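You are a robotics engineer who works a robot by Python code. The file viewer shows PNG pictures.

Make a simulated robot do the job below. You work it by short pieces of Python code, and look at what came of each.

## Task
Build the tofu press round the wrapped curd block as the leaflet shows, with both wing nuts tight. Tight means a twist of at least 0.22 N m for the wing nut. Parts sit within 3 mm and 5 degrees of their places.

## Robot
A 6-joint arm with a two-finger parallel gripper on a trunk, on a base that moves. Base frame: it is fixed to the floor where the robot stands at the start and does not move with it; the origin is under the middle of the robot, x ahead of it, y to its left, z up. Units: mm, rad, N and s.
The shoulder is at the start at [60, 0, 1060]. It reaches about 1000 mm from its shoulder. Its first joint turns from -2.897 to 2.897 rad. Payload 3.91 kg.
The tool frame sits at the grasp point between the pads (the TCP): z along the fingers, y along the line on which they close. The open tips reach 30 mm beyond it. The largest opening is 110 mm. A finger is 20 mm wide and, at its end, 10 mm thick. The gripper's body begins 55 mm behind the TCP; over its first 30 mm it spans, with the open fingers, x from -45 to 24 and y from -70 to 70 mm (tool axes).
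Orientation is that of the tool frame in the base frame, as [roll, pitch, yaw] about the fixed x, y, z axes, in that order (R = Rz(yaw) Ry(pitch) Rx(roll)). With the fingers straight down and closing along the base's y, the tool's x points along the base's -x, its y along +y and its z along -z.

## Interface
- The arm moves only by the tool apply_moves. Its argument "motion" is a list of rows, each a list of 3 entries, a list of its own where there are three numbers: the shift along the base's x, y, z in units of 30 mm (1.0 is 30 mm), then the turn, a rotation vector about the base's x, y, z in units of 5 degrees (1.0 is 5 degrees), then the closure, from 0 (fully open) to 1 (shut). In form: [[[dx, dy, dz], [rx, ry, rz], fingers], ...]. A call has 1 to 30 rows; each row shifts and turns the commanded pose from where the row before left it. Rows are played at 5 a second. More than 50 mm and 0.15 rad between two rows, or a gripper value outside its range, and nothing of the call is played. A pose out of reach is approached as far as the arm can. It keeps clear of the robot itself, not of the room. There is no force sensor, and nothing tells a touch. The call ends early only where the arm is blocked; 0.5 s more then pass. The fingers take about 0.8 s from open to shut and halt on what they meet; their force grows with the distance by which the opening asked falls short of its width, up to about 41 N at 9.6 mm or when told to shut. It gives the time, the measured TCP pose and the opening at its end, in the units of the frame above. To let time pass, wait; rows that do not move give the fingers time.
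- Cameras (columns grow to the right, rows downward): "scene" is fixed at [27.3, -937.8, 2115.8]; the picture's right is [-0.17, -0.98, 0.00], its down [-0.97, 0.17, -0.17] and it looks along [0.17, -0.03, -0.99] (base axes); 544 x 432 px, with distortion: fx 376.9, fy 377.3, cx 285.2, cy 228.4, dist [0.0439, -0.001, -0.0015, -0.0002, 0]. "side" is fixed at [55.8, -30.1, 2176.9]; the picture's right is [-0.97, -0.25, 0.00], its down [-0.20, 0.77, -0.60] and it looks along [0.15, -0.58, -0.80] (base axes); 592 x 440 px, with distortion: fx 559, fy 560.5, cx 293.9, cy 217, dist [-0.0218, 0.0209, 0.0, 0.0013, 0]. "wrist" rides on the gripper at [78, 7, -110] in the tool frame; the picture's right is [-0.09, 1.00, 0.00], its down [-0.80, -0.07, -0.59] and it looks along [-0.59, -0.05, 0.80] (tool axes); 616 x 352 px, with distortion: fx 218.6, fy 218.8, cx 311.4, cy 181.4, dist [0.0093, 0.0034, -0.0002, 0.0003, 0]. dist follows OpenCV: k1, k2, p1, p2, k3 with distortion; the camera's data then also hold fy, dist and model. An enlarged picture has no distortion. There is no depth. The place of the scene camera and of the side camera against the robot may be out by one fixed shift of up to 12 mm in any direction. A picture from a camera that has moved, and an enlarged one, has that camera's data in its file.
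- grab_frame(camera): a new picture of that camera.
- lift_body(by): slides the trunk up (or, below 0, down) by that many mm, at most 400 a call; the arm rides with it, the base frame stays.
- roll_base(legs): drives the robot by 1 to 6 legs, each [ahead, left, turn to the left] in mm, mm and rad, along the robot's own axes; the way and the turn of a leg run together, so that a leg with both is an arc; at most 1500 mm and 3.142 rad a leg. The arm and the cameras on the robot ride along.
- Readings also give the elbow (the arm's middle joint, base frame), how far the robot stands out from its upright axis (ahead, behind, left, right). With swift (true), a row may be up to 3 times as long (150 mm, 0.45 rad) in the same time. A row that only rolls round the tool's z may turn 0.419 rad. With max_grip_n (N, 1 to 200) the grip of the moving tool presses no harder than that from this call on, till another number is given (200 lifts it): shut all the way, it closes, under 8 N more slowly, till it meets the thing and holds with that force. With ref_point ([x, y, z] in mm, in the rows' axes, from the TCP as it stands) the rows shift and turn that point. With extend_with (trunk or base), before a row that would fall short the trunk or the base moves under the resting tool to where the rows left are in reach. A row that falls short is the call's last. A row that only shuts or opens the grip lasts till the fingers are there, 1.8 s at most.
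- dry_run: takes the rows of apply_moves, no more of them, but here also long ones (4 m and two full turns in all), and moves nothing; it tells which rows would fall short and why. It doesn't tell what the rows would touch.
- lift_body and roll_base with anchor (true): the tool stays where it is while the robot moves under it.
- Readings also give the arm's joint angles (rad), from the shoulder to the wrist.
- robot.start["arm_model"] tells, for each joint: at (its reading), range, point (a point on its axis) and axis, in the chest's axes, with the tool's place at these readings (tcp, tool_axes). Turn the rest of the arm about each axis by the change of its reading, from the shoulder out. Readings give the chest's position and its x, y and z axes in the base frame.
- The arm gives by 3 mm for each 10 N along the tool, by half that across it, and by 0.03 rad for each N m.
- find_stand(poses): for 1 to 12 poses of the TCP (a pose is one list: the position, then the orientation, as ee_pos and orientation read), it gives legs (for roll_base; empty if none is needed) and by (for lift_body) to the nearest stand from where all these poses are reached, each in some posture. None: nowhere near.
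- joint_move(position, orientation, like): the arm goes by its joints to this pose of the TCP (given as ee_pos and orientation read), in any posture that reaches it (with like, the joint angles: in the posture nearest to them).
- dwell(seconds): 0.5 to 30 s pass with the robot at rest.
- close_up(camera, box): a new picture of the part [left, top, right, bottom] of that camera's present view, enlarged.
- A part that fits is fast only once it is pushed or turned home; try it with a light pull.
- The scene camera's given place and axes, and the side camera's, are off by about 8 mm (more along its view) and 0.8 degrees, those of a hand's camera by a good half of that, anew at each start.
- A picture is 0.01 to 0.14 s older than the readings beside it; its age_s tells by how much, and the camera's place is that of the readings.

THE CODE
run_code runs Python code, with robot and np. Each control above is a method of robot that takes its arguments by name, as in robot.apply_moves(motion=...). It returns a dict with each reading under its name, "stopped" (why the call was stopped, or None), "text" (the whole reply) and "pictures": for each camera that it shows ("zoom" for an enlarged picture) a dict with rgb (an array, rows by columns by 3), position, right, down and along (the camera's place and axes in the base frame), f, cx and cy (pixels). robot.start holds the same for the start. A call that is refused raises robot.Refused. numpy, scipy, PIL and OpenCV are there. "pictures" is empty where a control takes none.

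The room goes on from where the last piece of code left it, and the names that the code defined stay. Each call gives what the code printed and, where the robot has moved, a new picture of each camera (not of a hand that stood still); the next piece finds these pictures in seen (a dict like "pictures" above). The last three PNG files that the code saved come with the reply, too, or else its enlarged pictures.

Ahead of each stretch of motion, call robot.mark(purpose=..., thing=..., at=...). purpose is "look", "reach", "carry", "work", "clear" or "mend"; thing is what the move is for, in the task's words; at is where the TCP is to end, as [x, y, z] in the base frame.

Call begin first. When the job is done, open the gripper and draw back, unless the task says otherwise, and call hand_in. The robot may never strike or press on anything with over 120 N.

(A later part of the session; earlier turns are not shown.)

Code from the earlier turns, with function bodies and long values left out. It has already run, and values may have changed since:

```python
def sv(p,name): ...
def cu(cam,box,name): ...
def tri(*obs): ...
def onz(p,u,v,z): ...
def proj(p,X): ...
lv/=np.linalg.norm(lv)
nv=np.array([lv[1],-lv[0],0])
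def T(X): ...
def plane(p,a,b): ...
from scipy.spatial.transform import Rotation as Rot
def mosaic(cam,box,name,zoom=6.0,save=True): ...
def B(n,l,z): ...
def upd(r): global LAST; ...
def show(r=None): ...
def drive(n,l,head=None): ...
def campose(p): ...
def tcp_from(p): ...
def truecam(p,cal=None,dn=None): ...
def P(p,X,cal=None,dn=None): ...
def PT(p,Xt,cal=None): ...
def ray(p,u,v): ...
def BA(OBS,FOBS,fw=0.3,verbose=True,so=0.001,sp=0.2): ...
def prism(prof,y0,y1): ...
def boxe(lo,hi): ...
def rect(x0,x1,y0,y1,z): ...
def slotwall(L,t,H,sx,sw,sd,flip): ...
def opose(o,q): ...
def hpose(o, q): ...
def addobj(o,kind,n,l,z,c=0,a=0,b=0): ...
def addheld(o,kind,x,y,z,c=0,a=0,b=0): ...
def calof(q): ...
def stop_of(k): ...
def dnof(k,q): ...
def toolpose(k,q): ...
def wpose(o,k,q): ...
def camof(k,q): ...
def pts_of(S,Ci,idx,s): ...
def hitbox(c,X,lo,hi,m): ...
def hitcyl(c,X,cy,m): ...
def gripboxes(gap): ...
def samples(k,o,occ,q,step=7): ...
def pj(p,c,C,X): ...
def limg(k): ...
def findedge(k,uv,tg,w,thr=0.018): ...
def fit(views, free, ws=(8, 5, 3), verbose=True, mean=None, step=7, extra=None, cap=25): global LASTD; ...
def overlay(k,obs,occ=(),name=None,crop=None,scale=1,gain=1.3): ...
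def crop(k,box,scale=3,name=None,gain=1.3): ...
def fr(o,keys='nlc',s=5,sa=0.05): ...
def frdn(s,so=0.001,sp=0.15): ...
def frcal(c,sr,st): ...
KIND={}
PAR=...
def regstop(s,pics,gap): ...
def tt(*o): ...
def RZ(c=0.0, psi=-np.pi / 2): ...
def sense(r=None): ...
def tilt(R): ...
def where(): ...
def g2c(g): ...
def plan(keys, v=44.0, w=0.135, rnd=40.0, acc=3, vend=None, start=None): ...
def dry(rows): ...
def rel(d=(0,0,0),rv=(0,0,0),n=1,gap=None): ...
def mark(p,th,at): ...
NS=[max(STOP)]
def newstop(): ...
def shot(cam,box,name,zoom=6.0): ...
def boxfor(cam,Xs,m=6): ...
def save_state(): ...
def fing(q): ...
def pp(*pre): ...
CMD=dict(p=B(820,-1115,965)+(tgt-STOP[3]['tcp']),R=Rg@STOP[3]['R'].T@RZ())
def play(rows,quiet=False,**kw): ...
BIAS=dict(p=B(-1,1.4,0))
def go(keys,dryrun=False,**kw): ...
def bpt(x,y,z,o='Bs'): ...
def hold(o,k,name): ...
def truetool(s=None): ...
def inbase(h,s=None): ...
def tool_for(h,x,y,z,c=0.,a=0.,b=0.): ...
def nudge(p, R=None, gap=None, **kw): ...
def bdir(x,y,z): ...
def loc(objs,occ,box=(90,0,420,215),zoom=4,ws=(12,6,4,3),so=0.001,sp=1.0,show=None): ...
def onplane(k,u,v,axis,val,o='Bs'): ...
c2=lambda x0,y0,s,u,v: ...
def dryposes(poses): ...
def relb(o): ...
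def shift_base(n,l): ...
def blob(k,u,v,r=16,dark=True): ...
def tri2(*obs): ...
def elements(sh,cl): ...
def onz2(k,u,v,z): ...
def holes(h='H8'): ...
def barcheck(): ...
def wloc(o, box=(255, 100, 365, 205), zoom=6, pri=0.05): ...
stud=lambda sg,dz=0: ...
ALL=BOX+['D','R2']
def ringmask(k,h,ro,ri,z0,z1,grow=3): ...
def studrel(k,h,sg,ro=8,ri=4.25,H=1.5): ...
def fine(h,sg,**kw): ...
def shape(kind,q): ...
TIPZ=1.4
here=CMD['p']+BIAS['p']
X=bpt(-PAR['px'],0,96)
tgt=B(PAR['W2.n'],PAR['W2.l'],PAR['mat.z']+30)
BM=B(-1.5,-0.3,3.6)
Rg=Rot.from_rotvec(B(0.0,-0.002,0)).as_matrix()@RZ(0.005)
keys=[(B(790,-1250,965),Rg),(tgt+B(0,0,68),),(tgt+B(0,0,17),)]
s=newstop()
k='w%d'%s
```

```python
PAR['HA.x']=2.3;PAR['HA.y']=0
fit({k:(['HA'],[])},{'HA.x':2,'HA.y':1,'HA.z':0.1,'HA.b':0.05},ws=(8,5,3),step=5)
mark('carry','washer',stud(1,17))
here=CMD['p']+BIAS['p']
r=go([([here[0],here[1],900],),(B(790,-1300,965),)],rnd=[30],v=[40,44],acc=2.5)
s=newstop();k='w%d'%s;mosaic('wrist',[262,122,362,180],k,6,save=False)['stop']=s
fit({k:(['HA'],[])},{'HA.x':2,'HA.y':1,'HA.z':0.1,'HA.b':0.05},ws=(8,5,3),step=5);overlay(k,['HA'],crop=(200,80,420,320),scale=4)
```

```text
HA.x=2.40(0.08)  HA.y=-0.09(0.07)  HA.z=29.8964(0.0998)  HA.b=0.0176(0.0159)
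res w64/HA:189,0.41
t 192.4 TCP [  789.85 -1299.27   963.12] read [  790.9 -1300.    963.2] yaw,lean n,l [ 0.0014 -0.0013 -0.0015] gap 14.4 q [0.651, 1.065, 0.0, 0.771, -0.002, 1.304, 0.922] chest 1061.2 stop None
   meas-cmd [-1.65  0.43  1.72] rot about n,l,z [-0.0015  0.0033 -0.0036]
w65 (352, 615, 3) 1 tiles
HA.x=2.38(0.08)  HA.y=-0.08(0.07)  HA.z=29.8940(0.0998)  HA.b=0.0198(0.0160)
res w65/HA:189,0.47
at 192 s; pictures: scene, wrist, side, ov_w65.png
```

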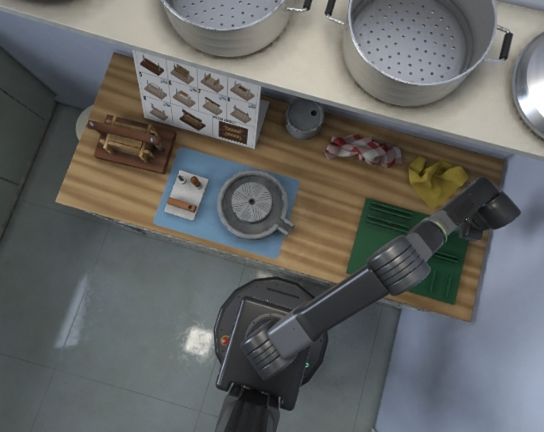

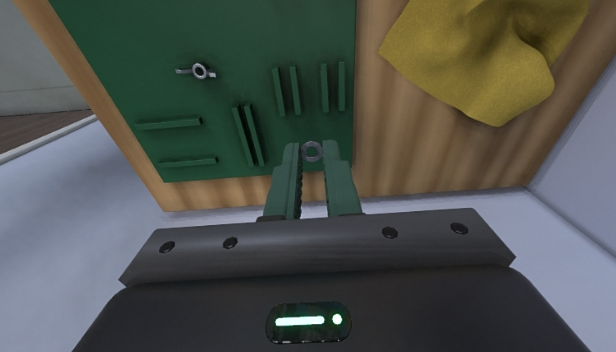

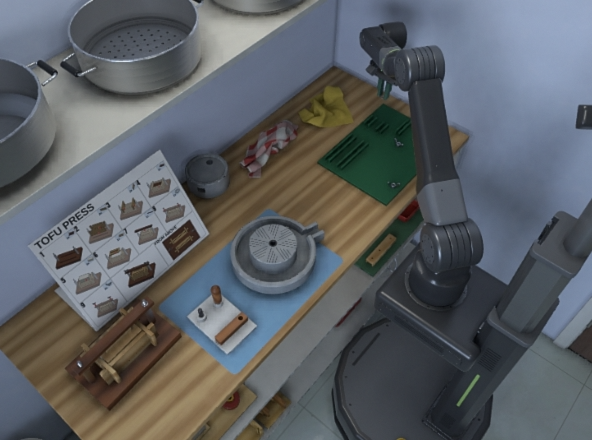

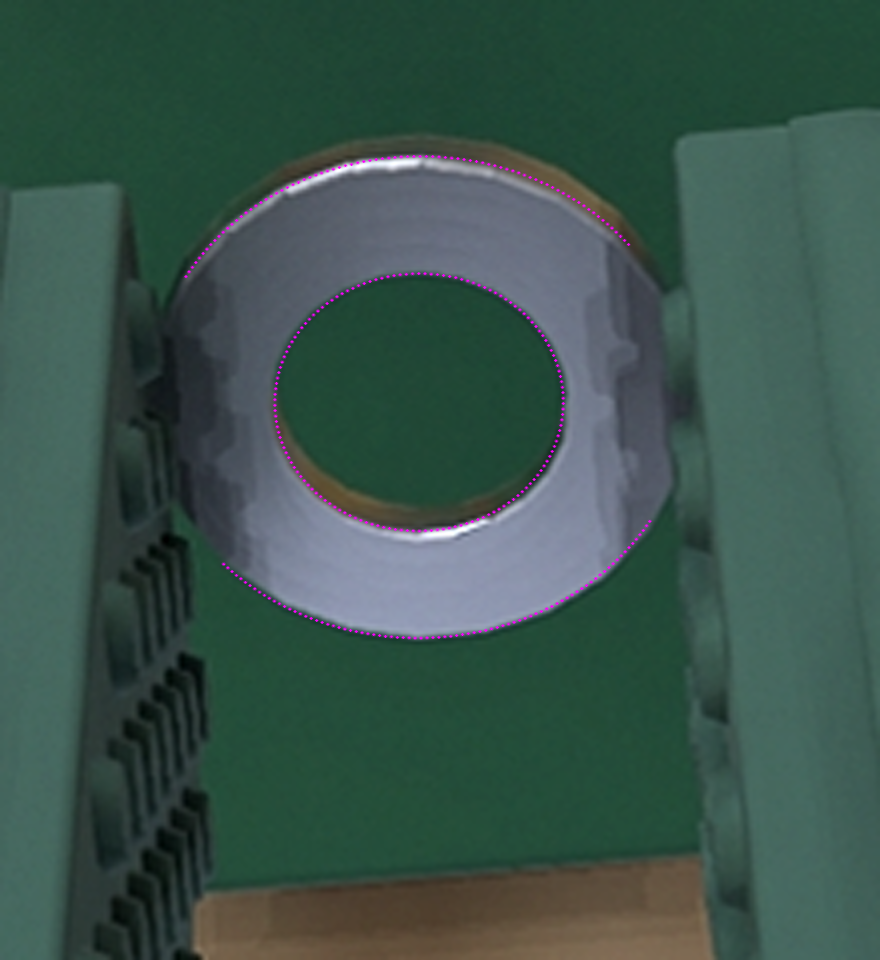

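```python
shift_base(221,-620)
R=RZ(PAR['Bs.c']);p=stud(1,TIPZ+5)-R@hpose('HA',PAR)[1]
Rc=Rot.from_rotvec(B(0.0,-0.001,0.004)).as_matrix()@R
BP=B(-2.2,-0.6,3.3);BIAS['p']=BP
keys=[(B(785,-900,1003),),(p+B(0,-30,24),Rc),(p,)]
go(keys,dryrun=True,rnd=[80,16],v=[49,49,18],acc=2.5)
r=go(keys,rnd=[80,16],v=[49,49,18],acc=2.5)
k=loc(ALL,['HA','K'],box=(200,0,420,215),zoom=4)
shot('wrist',[262,122,362,180],k+'z');overlay(k,ALL+['HA','TL'],['K']);overlay(k+'z',ALL+['HA','TL'],['K'],crop=(200,30,420,290),scale=4)
```

```text
leg [  0.72471896 214.75902068] -0.0025409376717367427
t 194.2 ee [235.0, -1322.9, 963.4] T [  790.9 -1086.2   963.4] ori [-3.139, -0.002, 1.118] gap 14.4 q [0.653, 1.066, 0.0, 0.768, 0.0, 1.307, 0.92] base [-73.1, -652.0, -0.451] chestz 1059.6 stopped None
base T [ 220.  -618.1    0. ]
turned 0.0002
t 194.2 TCP [  789.68 -1086.89   963.96] read [  790.9 -1086.2   963.4] yaw,lean n,l [ 0.0016 -0.0026  0.0008] gap 14.4 q [0.653, 1.066, 0.0, 0.768, 0.0, 1.307, 0.92] chest 1059.6 stop None
24 rows: every row is in reach
t 199.9 TCP [786.26 -72.24 976.82] read [786.7 -73.8 975.6] yaw,lean n,l [ 0.0526 -0.0042  0.0025] gap 14.4 q [-0.906, 1.196, 0.0, 0.461, 0.003, 1.482, 2.428] chest 1060.6 stop None
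   meas-cmd [-0.75  1.48  2.29] rot about n,l,z [ 0.0025  0.0052 -0.0014]
w66 (855, 877, 3) 6 tiles
dn66.0=-0.0010(0.0007)  dn66.1=0.0006(0.0007)  dn66.2=-0.0005(0.0007)  dn66.3=-0.81(0.10)  dn66.4=-0.56(0.10)  dn66.5=-0.52(0.19)
res w66/Bs:349,0.48 w66/L1:62,0.49 w66/L2:53,0.37 w66/E2:111,0.65 w66/R2:81,0.77
true [785.77 -73.09 976.3 ] true-cmd [-1.24  0.62  1.77]
w66z (352, 615, 3) 1 tiles
at 200 s; pictures: scene, wrist, side, w66z.png, ov_w66.png, ov_w66z.png
```

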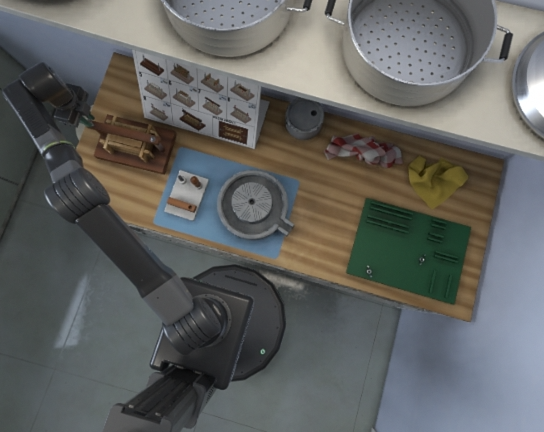

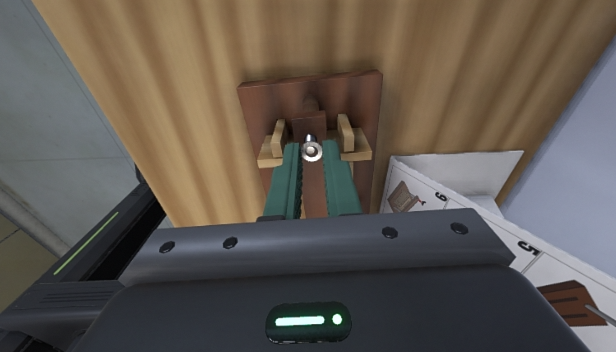

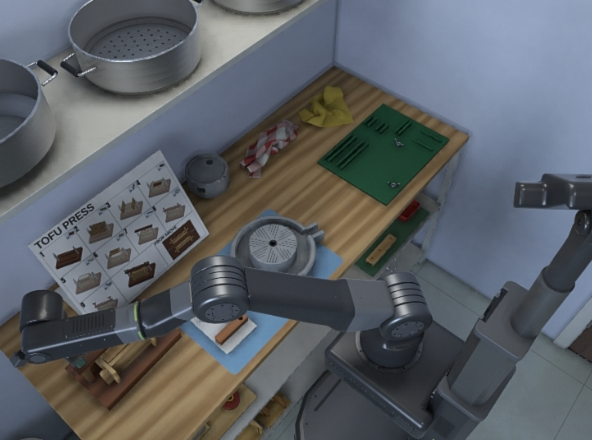

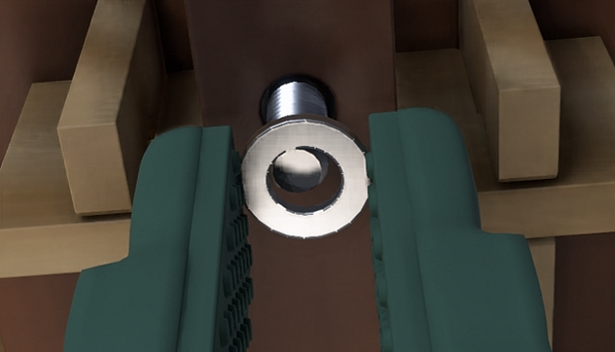

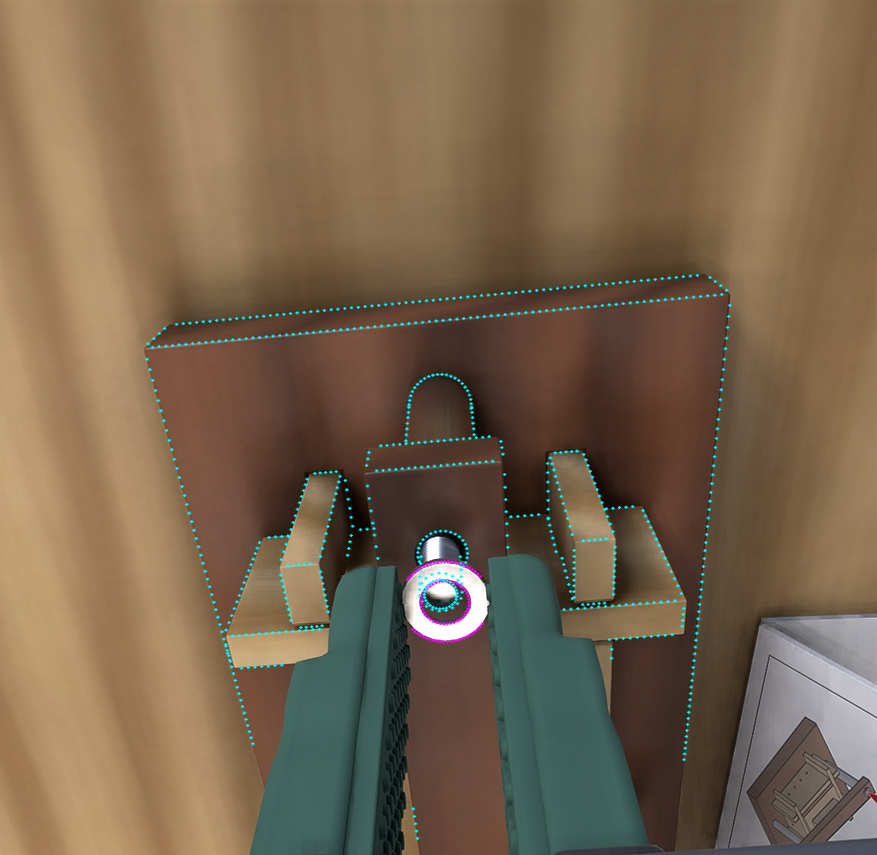

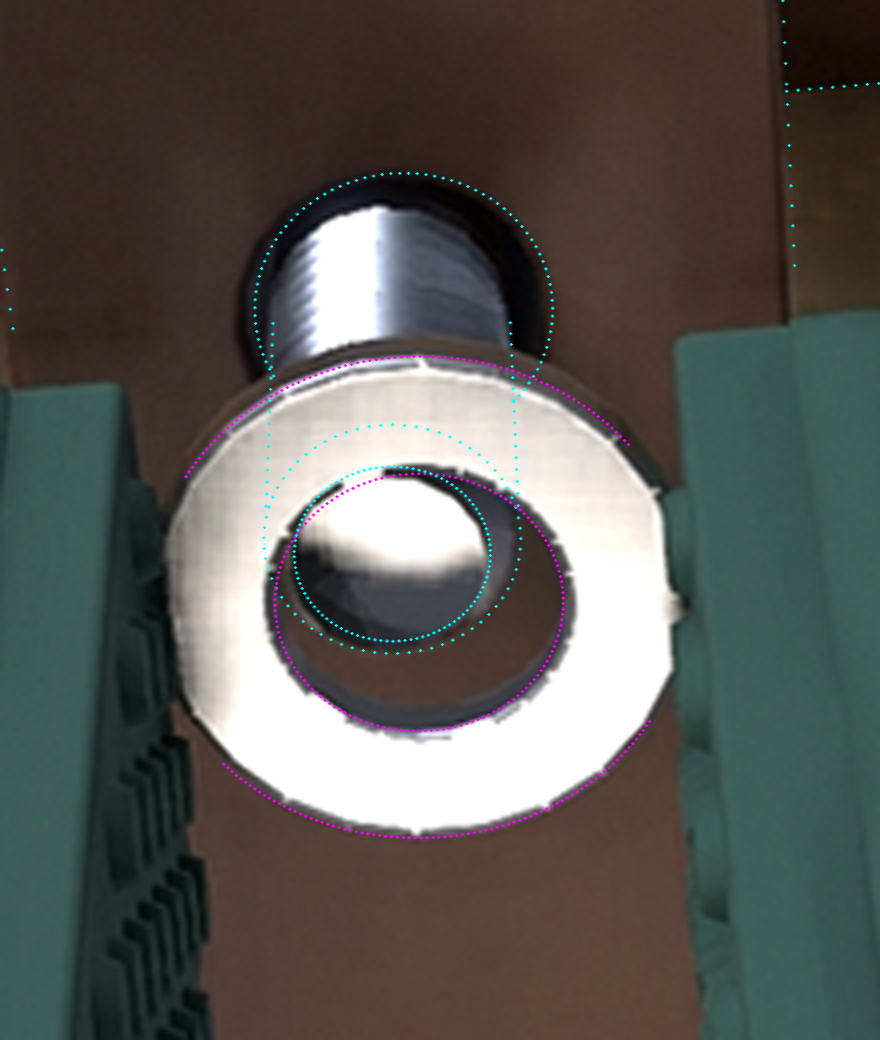

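```python
Rb,tb=opose('Bs',PAR)
print(Rb.T@(wpose('HA','w66',PAR)[1]-stud(1,TIPZ)))
print(where())
import inspect
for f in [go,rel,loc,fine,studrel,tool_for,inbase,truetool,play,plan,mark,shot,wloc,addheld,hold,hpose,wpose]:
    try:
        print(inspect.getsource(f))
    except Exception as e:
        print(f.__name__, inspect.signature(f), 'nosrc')
p=shot('wrist',[262,122,362,180],'chk66',6)
```

```text
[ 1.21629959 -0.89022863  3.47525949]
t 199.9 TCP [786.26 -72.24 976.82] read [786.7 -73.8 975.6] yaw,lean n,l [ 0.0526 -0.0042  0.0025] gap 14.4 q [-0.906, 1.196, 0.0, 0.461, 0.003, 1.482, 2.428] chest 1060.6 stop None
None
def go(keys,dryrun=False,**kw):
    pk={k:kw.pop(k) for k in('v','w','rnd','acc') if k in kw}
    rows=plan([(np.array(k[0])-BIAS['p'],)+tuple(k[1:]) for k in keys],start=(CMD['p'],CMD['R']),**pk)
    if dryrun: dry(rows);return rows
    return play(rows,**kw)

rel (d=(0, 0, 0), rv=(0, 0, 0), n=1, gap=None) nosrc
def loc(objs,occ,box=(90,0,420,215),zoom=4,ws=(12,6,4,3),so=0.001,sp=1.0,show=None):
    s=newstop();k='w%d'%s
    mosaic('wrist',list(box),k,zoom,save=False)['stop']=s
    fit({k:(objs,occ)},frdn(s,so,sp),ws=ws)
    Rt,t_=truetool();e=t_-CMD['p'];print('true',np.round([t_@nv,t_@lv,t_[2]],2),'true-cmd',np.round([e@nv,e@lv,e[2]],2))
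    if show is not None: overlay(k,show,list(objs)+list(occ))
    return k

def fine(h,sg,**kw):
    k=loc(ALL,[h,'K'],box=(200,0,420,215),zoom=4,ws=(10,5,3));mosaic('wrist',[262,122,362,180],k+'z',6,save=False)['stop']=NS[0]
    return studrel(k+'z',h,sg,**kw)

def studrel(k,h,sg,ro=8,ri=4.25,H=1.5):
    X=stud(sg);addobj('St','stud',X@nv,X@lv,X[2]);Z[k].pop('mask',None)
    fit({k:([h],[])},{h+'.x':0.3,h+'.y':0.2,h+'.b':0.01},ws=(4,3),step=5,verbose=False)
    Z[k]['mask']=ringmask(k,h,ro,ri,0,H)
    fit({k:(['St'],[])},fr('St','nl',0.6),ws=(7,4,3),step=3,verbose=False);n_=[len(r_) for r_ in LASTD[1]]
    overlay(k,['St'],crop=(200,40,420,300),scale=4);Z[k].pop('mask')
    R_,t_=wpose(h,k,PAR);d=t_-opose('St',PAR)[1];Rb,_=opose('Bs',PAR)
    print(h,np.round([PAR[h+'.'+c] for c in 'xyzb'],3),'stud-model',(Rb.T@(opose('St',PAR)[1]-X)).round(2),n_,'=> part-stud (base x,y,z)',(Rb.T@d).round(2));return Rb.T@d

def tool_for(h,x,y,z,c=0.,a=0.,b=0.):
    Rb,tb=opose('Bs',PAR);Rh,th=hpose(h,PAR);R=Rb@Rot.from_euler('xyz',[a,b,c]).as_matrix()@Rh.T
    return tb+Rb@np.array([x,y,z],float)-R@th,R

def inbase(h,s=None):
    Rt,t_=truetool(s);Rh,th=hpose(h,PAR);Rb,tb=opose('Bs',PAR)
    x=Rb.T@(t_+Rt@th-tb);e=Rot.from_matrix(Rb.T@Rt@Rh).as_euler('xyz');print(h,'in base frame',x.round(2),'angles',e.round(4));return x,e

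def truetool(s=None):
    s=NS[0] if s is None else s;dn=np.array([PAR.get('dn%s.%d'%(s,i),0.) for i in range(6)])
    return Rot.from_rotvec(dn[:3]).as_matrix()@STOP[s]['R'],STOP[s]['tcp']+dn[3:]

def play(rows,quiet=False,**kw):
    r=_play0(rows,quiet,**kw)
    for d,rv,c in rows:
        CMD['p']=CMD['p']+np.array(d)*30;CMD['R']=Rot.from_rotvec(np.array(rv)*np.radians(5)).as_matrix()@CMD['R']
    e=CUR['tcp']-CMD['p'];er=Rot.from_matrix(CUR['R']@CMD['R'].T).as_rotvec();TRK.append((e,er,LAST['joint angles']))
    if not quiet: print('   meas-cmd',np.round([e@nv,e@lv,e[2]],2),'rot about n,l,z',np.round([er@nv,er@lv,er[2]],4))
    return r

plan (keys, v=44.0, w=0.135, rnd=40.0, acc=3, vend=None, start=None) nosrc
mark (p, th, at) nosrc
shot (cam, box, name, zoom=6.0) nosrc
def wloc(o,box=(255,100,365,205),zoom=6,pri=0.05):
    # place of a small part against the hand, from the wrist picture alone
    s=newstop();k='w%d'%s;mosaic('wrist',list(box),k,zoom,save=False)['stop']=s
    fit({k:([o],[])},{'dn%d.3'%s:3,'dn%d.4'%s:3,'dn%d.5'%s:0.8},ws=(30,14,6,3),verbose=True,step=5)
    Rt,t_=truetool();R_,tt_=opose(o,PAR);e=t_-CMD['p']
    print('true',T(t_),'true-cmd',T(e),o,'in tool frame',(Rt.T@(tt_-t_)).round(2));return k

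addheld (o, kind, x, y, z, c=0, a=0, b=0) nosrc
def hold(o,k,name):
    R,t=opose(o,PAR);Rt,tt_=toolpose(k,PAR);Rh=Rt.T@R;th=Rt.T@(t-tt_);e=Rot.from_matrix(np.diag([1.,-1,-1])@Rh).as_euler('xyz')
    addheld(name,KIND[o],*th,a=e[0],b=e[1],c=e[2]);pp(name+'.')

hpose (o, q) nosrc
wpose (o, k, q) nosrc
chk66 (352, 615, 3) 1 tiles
at 200 s; pictures: chk66.png
```

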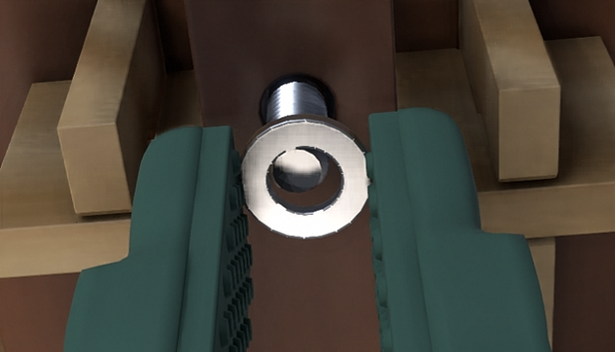

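```python
mark('work','washer',stud(1,17))
d=bdir(-0.75,0.55,-2.7)
rel(d,n=2)
k=loc(ALL,['HA','K'],box=(200,0,420,215),zoom=4,ws=(10,5,3))
Rb,tb=opose('Bs',PAR)
print(Rb.T@(wpose('HA',k,PAR)[1]-stud(1,TIPZ)))
p=shot('wrist',[262,122,362,180],'chk67',6)
```

```text
w67 (855, 877, 3) 6 tiles
dn67.0=-0.0010(0.0007)  dn67.1=0.0006(0.0007)  dn67.2=-0.0006(0.0007)  dn67.3=-0.82(0.10)  dn67.4=-0.56(0.10)  dn67.5=-0.53(0.18)
res w67/Bs:348,0.45 w67/L1:62,0.46 w67/L2:53,0.40 w67/E2:110,0.68 w67/R2:81,0.82
true [785.77 -73.09 976.29] true-cmd [-1.24  0.62  1.76]
[ 1.21573532 -0.88503676  3.46657858]
chk67 (352, 615, 3) 1 tiles
at 200 s; pictures: chk67.png
```

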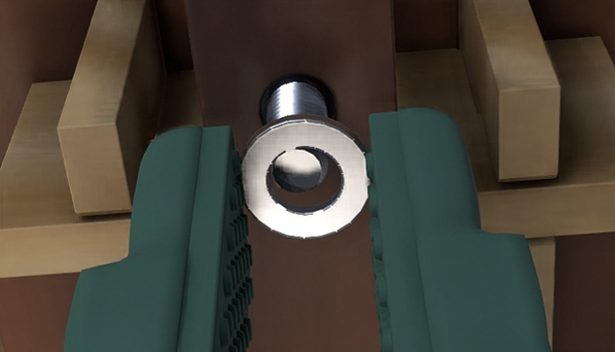

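```python
rows=rel(d,n=2);print(rows)
play(rows)
k=loc(ALL,['HA','K'],box=(200,0,420,215),zoom=4,ws=(10,5,3))
Rb,tb=opose('Bs',PAR)
print(Rb.T@(wpose('HA',k,PAR)[1]-stud(1,TIPZ)))
p=shot('wrist',[262,122,362,180],'chk67',6)
```

```text
[[[-0.013338762125975488, -0.007896531056382895, -0.045000000000000005], [np.float64(0.0), np.float64(0.0), np.float64(0.0)], 1.0], [[-0.013338762125975488, -0.007896531056382895, -0.045000000000000005], [np.float64(0.0), np.float64(0.0), np.float64(0.0)], 1.0]]
t 200.7 TCP [785.83 -73.41 973.26] read [785.1 -73.5 972. ] yaw,lean n,l [ 0.0521 -0.0035  0.0019] gap 14.4 q [-0.906, 1.197, 0.0, 0.468, 0.003, 1.475, 2.428] chest 1060.6 stop None
   meas-cmd [-0.67  1.08  1.43] rot about n,l,z [ 0.0019  0.0045 -0.002 ]
w68 (855, 877, 3) 6 tiles
dn68.0=-0.0008(0.0007)  dn68.1=0.0002(0.0007)  dn68.2=-0.0002(0.0007)  dn68.3=-0.27(0.09)  dn68.4=0.14(0.10)  dn68.5=0.00(0.18)
res w68/Bs:363,0.40 w68/L1:63,0.34 w68/L2:48,0.23 w68/E2:102,0.93 w68/R2:76,0.70
true [785.53 -73.4  973.26] true-cmd [-0.96  1.09  1.43]
[ 0.91365122 -0.66428081  0.43646989]
chk67 (352, 615, 3) 1 tiles
at 201 s; pictures: scene, wrist, side, chk67.png
```

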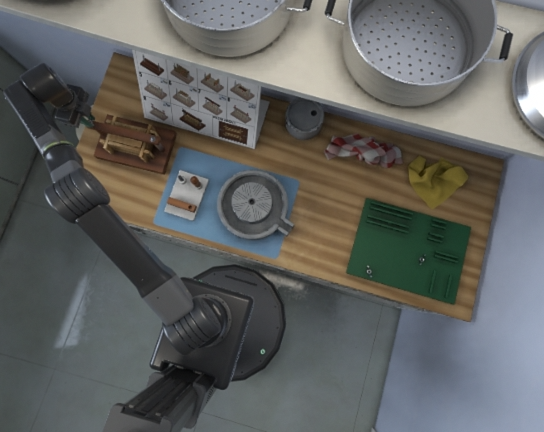

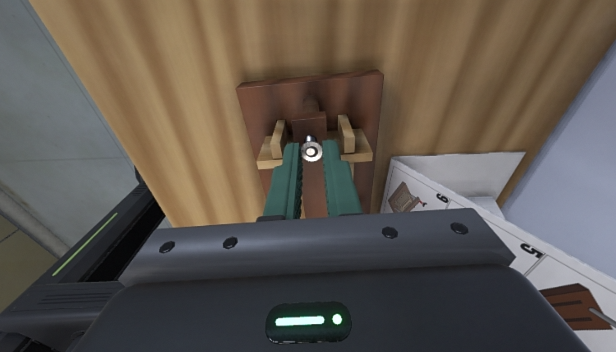

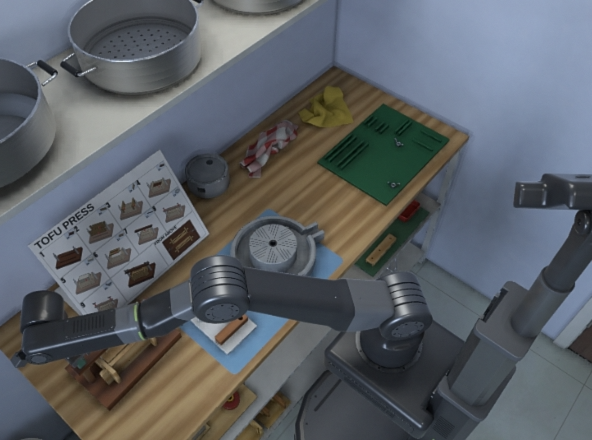

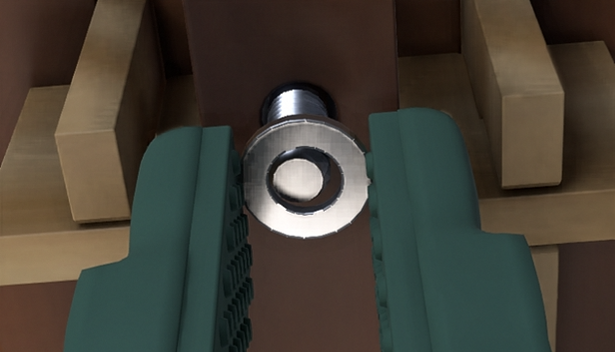

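```python
play(rel(bdir(-0.65,0.6,0.0),n=2))
k=loc(ALL,['HA','K'],box=(200,0,420,215),zoom=4,ws=(10,5,3))
print(Rb.T@(wpose('HA',k,PAR)[1]-stud(1,TIPZ)))
p=shot('wrist',[262,122,362,180],'chk67',6)
```

```text
t 201.3 TCP [785.9  -74.4  973.47] read [784.9 -73.9 973.4] yaw,lean n,l [ 0.0497 -0.0036  0.0019] gap 14.4 q [-0.906, 1.194, 0.0, 0.473, 0.003, 1.471, 2.428] chest 1060.6 stop None
   meas-cmd [-0.03  0.77  1.64] rot about n,l,z [ 0.0019  0.0046 -0.0043]
w69 (855, 877, 3) 6 tiles
dn69.0=-0.0005(0.0007)  dn69.1=0.0006(0.0007)  dn69.2=0.0004(0.0007)  dn69.3=-0.38(0.09)  dn69.4=0.69(0.10)  dn69.5=-0.36(0.18)
res w69/Bs:361,0.48 w69/L1:65,0.36 w69/L2:47,0.38 w69/E2:105,1.03 w69/R2:75,0.64
true [785.25 -73.94 973.1 ] true-cmd [-0.68  1.23  1.27]
[ 0.39259551 -0.34412886  0.27750276]
chk67 (352, 615, 3) 1 tiles
at 201 s; pictures: scene, wrist, side, chk67.png
```

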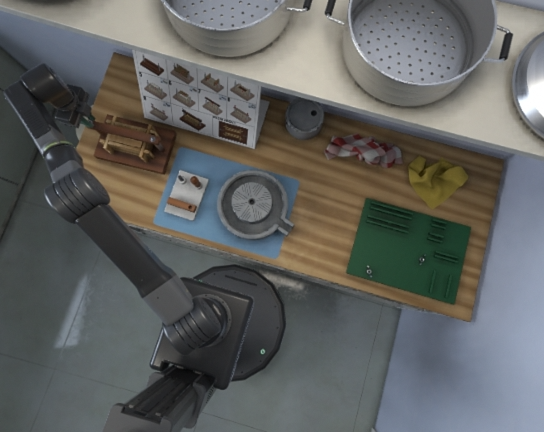

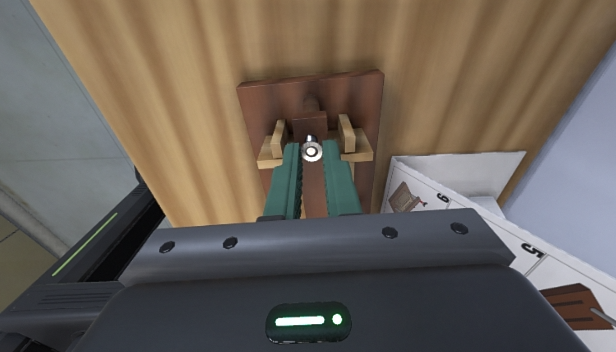

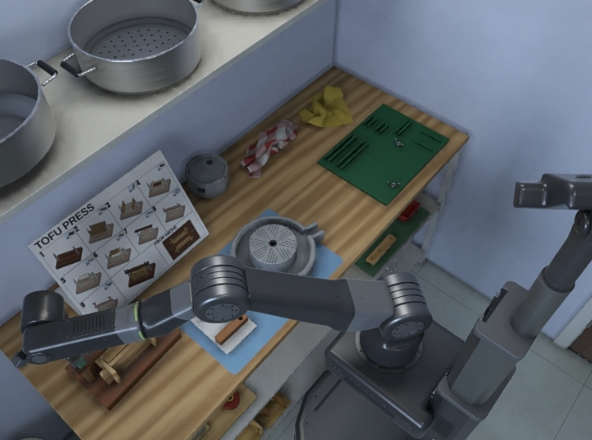

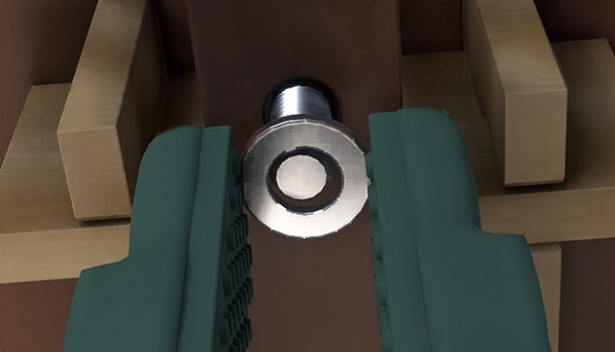

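```python
play(rel(bdir(-0.3,0.35,-3.5),n=3))
k=loc(ALL,['HA','K'],box=(200,0,420,215),zoom=4,ws=(10,5,3))
print(Rb.T@(wpose('HA',k,PAR)[1]-stud(1,TIPZ)))
p=shot('wrist',[262,122,362,180],'chk67',6)
```

```text
t 202.3 TCP [785.72 -74.2  967.95] read [785.1 -74.2 969.1] yaw,lean n,l [ 0.0517 -0.0038  0.002 ] gap 14.4 q [-0.908, 1.197, 0.0, 0.478, 0.003, 1.464, 2.428] chest 1060.5 stop None
   meas-cmd [ 0.12  1.28 -0.37] rot about n,l,z [ 0.002   0.0048 -0.0023]
w70 (855, 877, 3) 6 tiles
dn70.0=-0.0009(0.0006)  dn70.1=0.0008(0.0007)  dn70.2=-0.0003(0.0007)  dn70.3=-0.73(0.09)  dn70.4=0.53(0.10)  dn70.5=0.77(0.17)
res w70/Bs:363,0.39 w70/L1:66,0.39 w70/L2:48,0.46 w70/E2:104,1.10 w70/R2:78,0.79
true [784.84 -74.05 968.72] true-cmd [-0.76  1.44  0.4 ]
[ 0.29457896  0.08556289 -4.10041731]
chk67 (352, 615, 3) 1 tiles
at 202 s; pictures: scene, wrist, side, chk67.png
```

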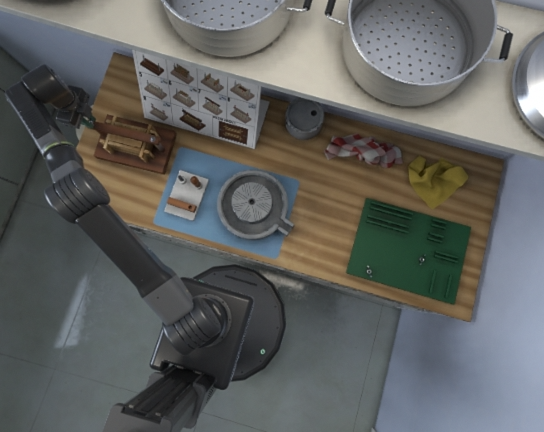

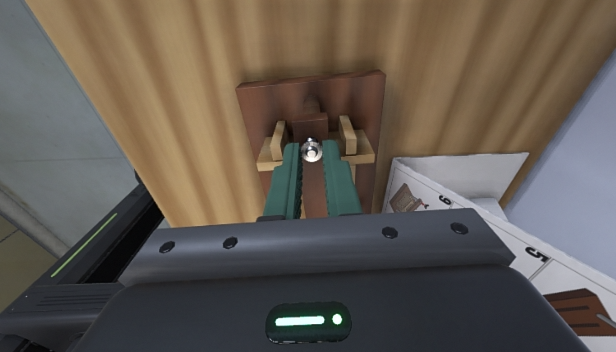

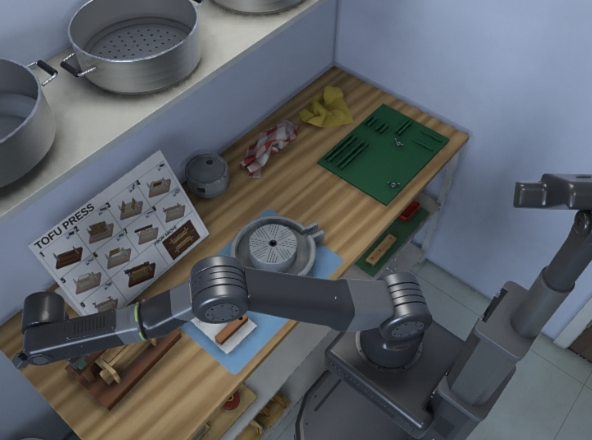

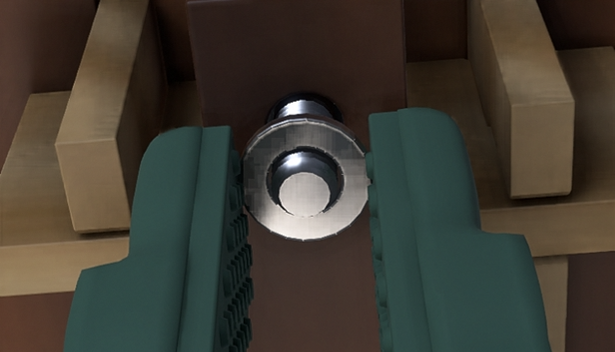

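```python
play(rel(bdir(-0.1,0,-11.0),n=4))
k=loc(ALL,['HA','K'],box=(200,0,420,215),zoom=4,ws=(10,5,3))
print(Rb.T@(wpose('HA',k,PAR)[1]-tb))
mark('clear','washer',stud(1,60))
play(rel((0,0,0),n=1,gap=28))
p=shot('wrist',[262,122,362,180],'chk67',6)
p=shot('side',[360,120,440,200],'sN',6)
p=shot('scene',[350,230,450,300],'cN',6)
```

```text
t 203.4 TCP [784.62 -74.36 957.18] read [785.2 -74.9 957.2] yaw,lean n,l [ 0.0538 -0.0043  0.003 ] gap 14.4 q [-0.908, 1.208, 0.0, 0.49, 0.003, 1.442, 2.428] chest 1060.6 stop None
   meas-cmd [-0.99  1.23 -0.15] rot about n,l,z [ 0.003   0.0053 -0.0002]
w71 (855, 877, 3) 6 tiles
dn71.0=-0.0014(0.0007)  dn71.1=0.0003(0.0007)  dn71.2=-0.0009(0.0007)  dn71.3=0.32(0.08)  dn71.4=0.11(0.09)  dn71.5=0.63(0.16)
res w71/Bs:371,0.47 w71/L1:62,0.38 w71/L2:50,0.38 w71/E2:108,0.66 w71/R2:66,1.07
true [784.85 -74.12 957.8 ] true-cmd [-0.75  1.47  0.48]
[102.08222731   0.06915426  97.26417775]
t 204.0 TCP [784.71 -72.43 957.77] read [785.1 -73.5 956.1] yaw,lean n,l [ 0.0505 -0.0046  0.0005] gap 28.6 q [-0.908, 1.211, 0.0, 0.483, 0.003, 1.447, 2.428] chest 1060.6 stop None
   meas-cmd [-0.89  3.15  0.45] rot about n,l,z [ 0.0005  0.0056 -0.0035]
chk67 (352, 615, 3) 1 tiles
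sN (484, 592, 3) 2 tiles
cN (430, 593, 3) 2 tiles
at 204 s; pictures: scene, wrist, side, chk67.png, sN.png, cN.png
```

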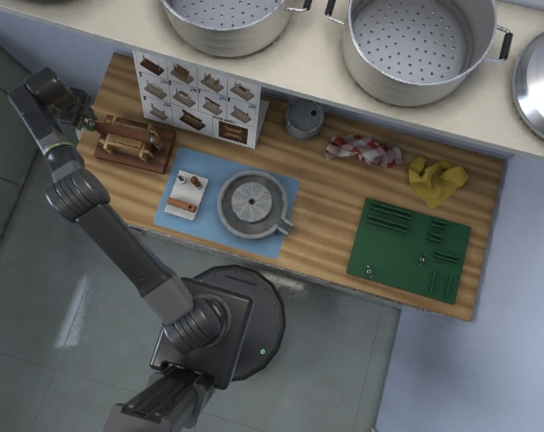

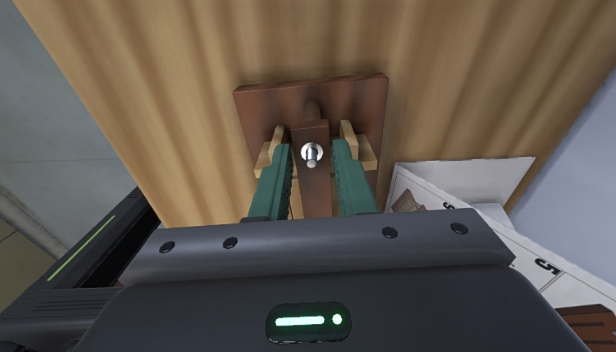

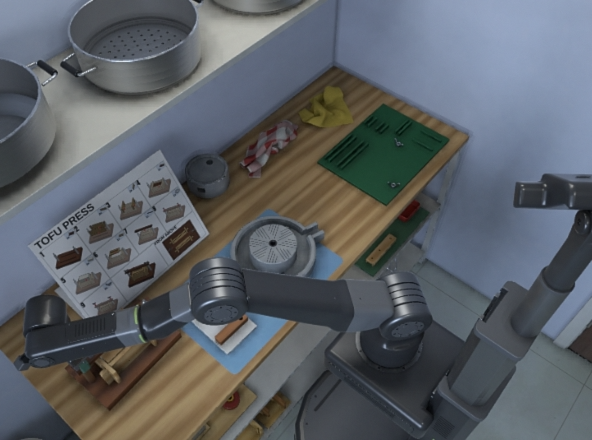

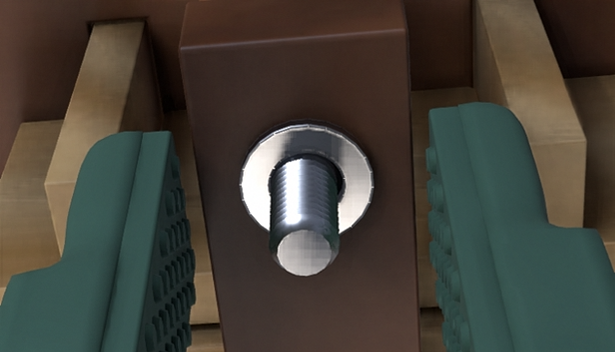

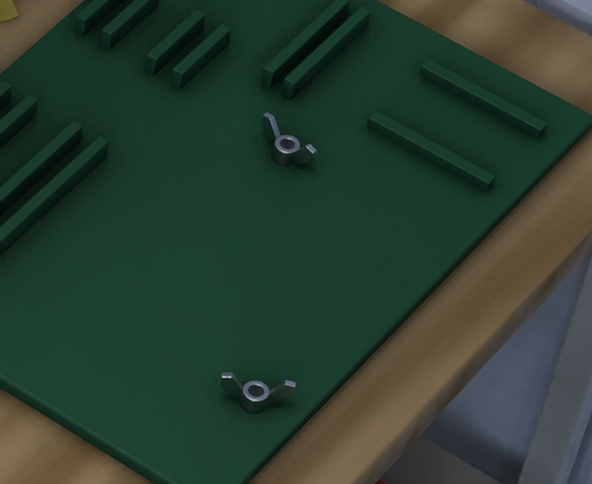

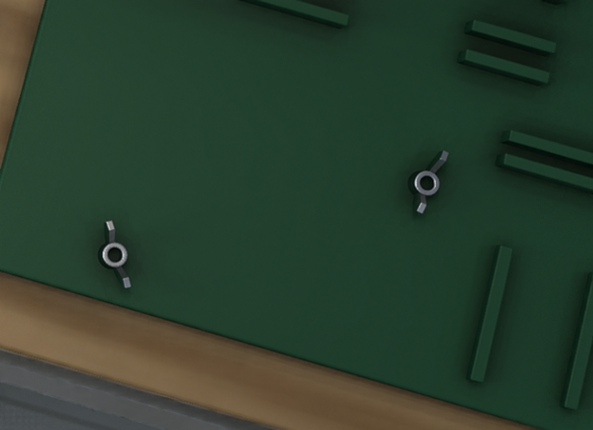

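```python
import types
g=globals()
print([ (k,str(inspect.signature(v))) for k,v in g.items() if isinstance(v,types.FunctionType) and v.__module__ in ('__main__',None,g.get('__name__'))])
print([k for k,v in g.items() if isinstance(v,dict) and k.isupper()])
print(KIND)
print({k:round(v,3) for k,v in PAR.items() if not k.startswith('dn')})
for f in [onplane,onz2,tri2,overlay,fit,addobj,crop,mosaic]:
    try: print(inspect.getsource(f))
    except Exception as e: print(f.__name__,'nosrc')
p=shot('side',[384,130,414,155],'sN2',12)
```

```text
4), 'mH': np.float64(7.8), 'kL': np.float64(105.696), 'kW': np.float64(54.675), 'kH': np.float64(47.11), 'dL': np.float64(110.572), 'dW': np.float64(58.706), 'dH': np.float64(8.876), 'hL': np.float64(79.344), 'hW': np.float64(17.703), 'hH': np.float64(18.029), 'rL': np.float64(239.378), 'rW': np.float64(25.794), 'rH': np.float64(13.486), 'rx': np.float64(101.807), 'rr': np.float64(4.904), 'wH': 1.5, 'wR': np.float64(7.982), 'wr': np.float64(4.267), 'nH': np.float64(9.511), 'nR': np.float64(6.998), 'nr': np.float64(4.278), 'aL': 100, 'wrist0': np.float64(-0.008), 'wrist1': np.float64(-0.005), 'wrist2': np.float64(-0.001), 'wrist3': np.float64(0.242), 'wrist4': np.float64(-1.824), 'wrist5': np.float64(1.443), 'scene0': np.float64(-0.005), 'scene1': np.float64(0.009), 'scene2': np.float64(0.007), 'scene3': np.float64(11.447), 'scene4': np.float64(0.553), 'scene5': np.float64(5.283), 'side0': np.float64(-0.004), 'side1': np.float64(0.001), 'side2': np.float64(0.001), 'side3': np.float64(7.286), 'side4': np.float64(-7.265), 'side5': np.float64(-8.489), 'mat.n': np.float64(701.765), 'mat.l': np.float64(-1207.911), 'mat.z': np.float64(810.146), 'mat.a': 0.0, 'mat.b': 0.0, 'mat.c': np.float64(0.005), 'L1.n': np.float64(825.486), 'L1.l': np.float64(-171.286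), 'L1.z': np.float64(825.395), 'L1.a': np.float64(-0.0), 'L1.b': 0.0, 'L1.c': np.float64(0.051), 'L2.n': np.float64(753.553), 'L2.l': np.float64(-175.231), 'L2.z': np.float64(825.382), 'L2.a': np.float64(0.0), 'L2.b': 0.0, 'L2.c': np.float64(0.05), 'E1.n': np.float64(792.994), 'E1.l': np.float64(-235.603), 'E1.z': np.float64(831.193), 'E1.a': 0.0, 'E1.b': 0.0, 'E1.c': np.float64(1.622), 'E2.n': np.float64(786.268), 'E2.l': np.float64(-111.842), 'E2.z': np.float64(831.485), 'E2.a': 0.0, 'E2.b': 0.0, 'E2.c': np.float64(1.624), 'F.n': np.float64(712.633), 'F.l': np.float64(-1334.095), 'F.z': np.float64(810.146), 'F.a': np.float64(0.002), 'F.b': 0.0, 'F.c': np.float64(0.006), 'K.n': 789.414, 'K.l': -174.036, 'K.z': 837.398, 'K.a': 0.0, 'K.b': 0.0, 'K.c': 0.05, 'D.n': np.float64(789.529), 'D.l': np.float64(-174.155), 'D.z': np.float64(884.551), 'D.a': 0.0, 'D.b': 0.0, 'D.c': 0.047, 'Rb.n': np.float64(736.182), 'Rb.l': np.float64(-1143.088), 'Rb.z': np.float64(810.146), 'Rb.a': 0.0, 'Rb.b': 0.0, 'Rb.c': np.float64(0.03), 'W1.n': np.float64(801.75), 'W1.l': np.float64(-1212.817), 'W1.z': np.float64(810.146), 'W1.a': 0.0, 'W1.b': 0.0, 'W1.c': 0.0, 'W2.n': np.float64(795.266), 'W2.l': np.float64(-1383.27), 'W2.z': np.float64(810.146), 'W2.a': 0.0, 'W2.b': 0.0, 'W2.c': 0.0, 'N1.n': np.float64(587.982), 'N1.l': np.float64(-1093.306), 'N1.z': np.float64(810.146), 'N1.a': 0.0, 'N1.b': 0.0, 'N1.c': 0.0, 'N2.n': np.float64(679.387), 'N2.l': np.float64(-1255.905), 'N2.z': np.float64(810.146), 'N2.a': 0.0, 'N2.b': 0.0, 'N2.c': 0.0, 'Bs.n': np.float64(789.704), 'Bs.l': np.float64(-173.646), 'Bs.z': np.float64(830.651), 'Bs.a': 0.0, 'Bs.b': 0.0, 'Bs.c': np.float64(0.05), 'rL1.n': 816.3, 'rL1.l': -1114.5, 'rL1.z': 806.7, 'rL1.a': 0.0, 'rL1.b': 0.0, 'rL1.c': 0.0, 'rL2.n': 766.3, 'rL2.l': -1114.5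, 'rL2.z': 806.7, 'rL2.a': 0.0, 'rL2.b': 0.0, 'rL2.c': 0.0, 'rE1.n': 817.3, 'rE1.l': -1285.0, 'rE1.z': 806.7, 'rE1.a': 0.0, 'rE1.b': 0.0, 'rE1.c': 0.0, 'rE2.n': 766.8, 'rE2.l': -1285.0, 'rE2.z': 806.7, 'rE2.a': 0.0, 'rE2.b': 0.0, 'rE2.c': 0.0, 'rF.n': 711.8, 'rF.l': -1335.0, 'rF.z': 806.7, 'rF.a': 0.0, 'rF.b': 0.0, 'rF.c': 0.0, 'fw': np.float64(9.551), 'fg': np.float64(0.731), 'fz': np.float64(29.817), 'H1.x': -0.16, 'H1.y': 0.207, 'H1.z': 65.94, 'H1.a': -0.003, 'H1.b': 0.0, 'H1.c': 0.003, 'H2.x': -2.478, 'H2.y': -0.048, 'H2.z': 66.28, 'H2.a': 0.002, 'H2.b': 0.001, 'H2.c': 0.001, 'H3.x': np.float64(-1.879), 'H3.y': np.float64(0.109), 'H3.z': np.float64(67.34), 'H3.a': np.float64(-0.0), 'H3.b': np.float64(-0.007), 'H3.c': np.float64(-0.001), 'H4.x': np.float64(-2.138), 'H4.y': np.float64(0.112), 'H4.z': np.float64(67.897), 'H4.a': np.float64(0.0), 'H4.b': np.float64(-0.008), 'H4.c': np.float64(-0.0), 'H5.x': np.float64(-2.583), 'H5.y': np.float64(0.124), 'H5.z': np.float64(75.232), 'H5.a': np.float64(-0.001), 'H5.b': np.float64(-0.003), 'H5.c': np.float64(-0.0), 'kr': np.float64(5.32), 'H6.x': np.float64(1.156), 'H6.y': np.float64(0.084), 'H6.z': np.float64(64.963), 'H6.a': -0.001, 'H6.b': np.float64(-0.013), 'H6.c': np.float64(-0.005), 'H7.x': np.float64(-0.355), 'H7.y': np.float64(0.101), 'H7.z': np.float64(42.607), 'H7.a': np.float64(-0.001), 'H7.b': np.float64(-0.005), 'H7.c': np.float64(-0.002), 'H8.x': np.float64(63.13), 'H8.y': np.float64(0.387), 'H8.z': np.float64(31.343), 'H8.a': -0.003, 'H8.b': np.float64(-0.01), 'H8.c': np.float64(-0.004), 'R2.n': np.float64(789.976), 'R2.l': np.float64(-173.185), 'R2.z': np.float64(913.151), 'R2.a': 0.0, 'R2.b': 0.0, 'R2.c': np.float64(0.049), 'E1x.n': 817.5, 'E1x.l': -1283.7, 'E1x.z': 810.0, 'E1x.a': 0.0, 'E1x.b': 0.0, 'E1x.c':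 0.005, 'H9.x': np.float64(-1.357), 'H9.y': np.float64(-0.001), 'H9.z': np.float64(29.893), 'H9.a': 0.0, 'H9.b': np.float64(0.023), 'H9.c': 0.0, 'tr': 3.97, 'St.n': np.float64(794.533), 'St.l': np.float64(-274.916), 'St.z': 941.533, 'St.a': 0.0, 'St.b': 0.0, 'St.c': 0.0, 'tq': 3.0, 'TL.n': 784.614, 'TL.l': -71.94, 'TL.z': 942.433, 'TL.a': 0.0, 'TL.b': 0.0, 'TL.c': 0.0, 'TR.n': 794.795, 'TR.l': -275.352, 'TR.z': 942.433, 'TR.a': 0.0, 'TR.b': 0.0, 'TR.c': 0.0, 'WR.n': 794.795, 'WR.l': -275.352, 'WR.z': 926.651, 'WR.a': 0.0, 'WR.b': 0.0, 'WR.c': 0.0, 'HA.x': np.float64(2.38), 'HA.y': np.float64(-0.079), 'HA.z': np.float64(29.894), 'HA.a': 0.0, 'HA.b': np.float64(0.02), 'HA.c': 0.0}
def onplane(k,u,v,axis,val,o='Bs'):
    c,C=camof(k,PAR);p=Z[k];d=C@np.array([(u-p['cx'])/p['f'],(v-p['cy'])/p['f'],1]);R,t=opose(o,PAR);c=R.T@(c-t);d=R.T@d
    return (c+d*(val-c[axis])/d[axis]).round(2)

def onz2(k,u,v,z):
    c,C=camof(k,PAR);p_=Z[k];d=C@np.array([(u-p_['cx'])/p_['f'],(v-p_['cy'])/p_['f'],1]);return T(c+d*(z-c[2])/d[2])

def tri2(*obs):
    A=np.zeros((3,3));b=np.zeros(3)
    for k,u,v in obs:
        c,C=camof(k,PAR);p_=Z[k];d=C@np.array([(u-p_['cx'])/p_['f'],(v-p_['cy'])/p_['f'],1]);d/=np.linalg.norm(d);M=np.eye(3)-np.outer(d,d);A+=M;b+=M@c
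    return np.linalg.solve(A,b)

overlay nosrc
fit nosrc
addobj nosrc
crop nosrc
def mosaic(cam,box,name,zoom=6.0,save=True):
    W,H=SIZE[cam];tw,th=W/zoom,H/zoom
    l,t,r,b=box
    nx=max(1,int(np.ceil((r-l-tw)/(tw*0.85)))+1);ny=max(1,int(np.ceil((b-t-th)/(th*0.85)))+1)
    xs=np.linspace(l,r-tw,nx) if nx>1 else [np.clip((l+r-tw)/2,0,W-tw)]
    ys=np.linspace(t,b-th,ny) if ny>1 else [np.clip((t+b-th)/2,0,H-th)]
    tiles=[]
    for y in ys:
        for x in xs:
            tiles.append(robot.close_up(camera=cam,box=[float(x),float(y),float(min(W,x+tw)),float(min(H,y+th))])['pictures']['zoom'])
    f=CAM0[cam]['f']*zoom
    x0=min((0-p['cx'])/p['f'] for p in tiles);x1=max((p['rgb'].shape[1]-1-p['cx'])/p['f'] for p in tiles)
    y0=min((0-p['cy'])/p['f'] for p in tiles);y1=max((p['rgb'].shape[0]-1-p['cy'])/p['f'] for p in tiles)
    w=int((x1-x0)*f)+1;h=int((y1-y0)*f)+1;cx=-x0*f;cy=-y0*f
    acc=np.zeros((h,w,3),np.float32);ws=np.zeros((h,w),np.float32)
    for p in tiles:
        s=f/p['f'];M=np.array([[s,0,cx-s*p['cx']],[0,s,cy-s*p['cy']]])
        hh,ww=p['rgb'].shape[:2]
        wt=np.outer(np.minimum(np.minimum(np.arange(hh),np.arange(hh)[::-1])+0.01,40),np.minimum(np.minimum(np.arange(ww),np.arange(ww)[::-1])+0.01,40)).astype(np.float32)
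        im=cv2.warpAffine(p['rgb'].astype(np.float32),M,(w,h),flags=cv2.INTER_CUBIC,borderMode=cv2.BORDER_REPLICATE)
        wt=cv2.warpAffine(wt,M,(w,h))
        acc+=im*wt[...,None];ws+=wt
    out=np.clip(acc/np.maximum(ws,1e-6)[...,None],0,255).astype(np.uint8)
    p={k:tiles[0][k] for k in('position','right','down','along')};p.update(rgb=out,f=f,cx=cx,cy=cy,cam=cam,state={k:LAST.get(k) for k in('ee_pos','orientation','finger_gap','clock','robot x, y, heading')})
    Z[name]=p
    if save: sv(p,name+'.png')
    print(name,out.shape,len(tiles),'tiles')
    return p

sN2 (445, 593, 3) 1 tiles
at 204 s; pictures: sN2.png
```

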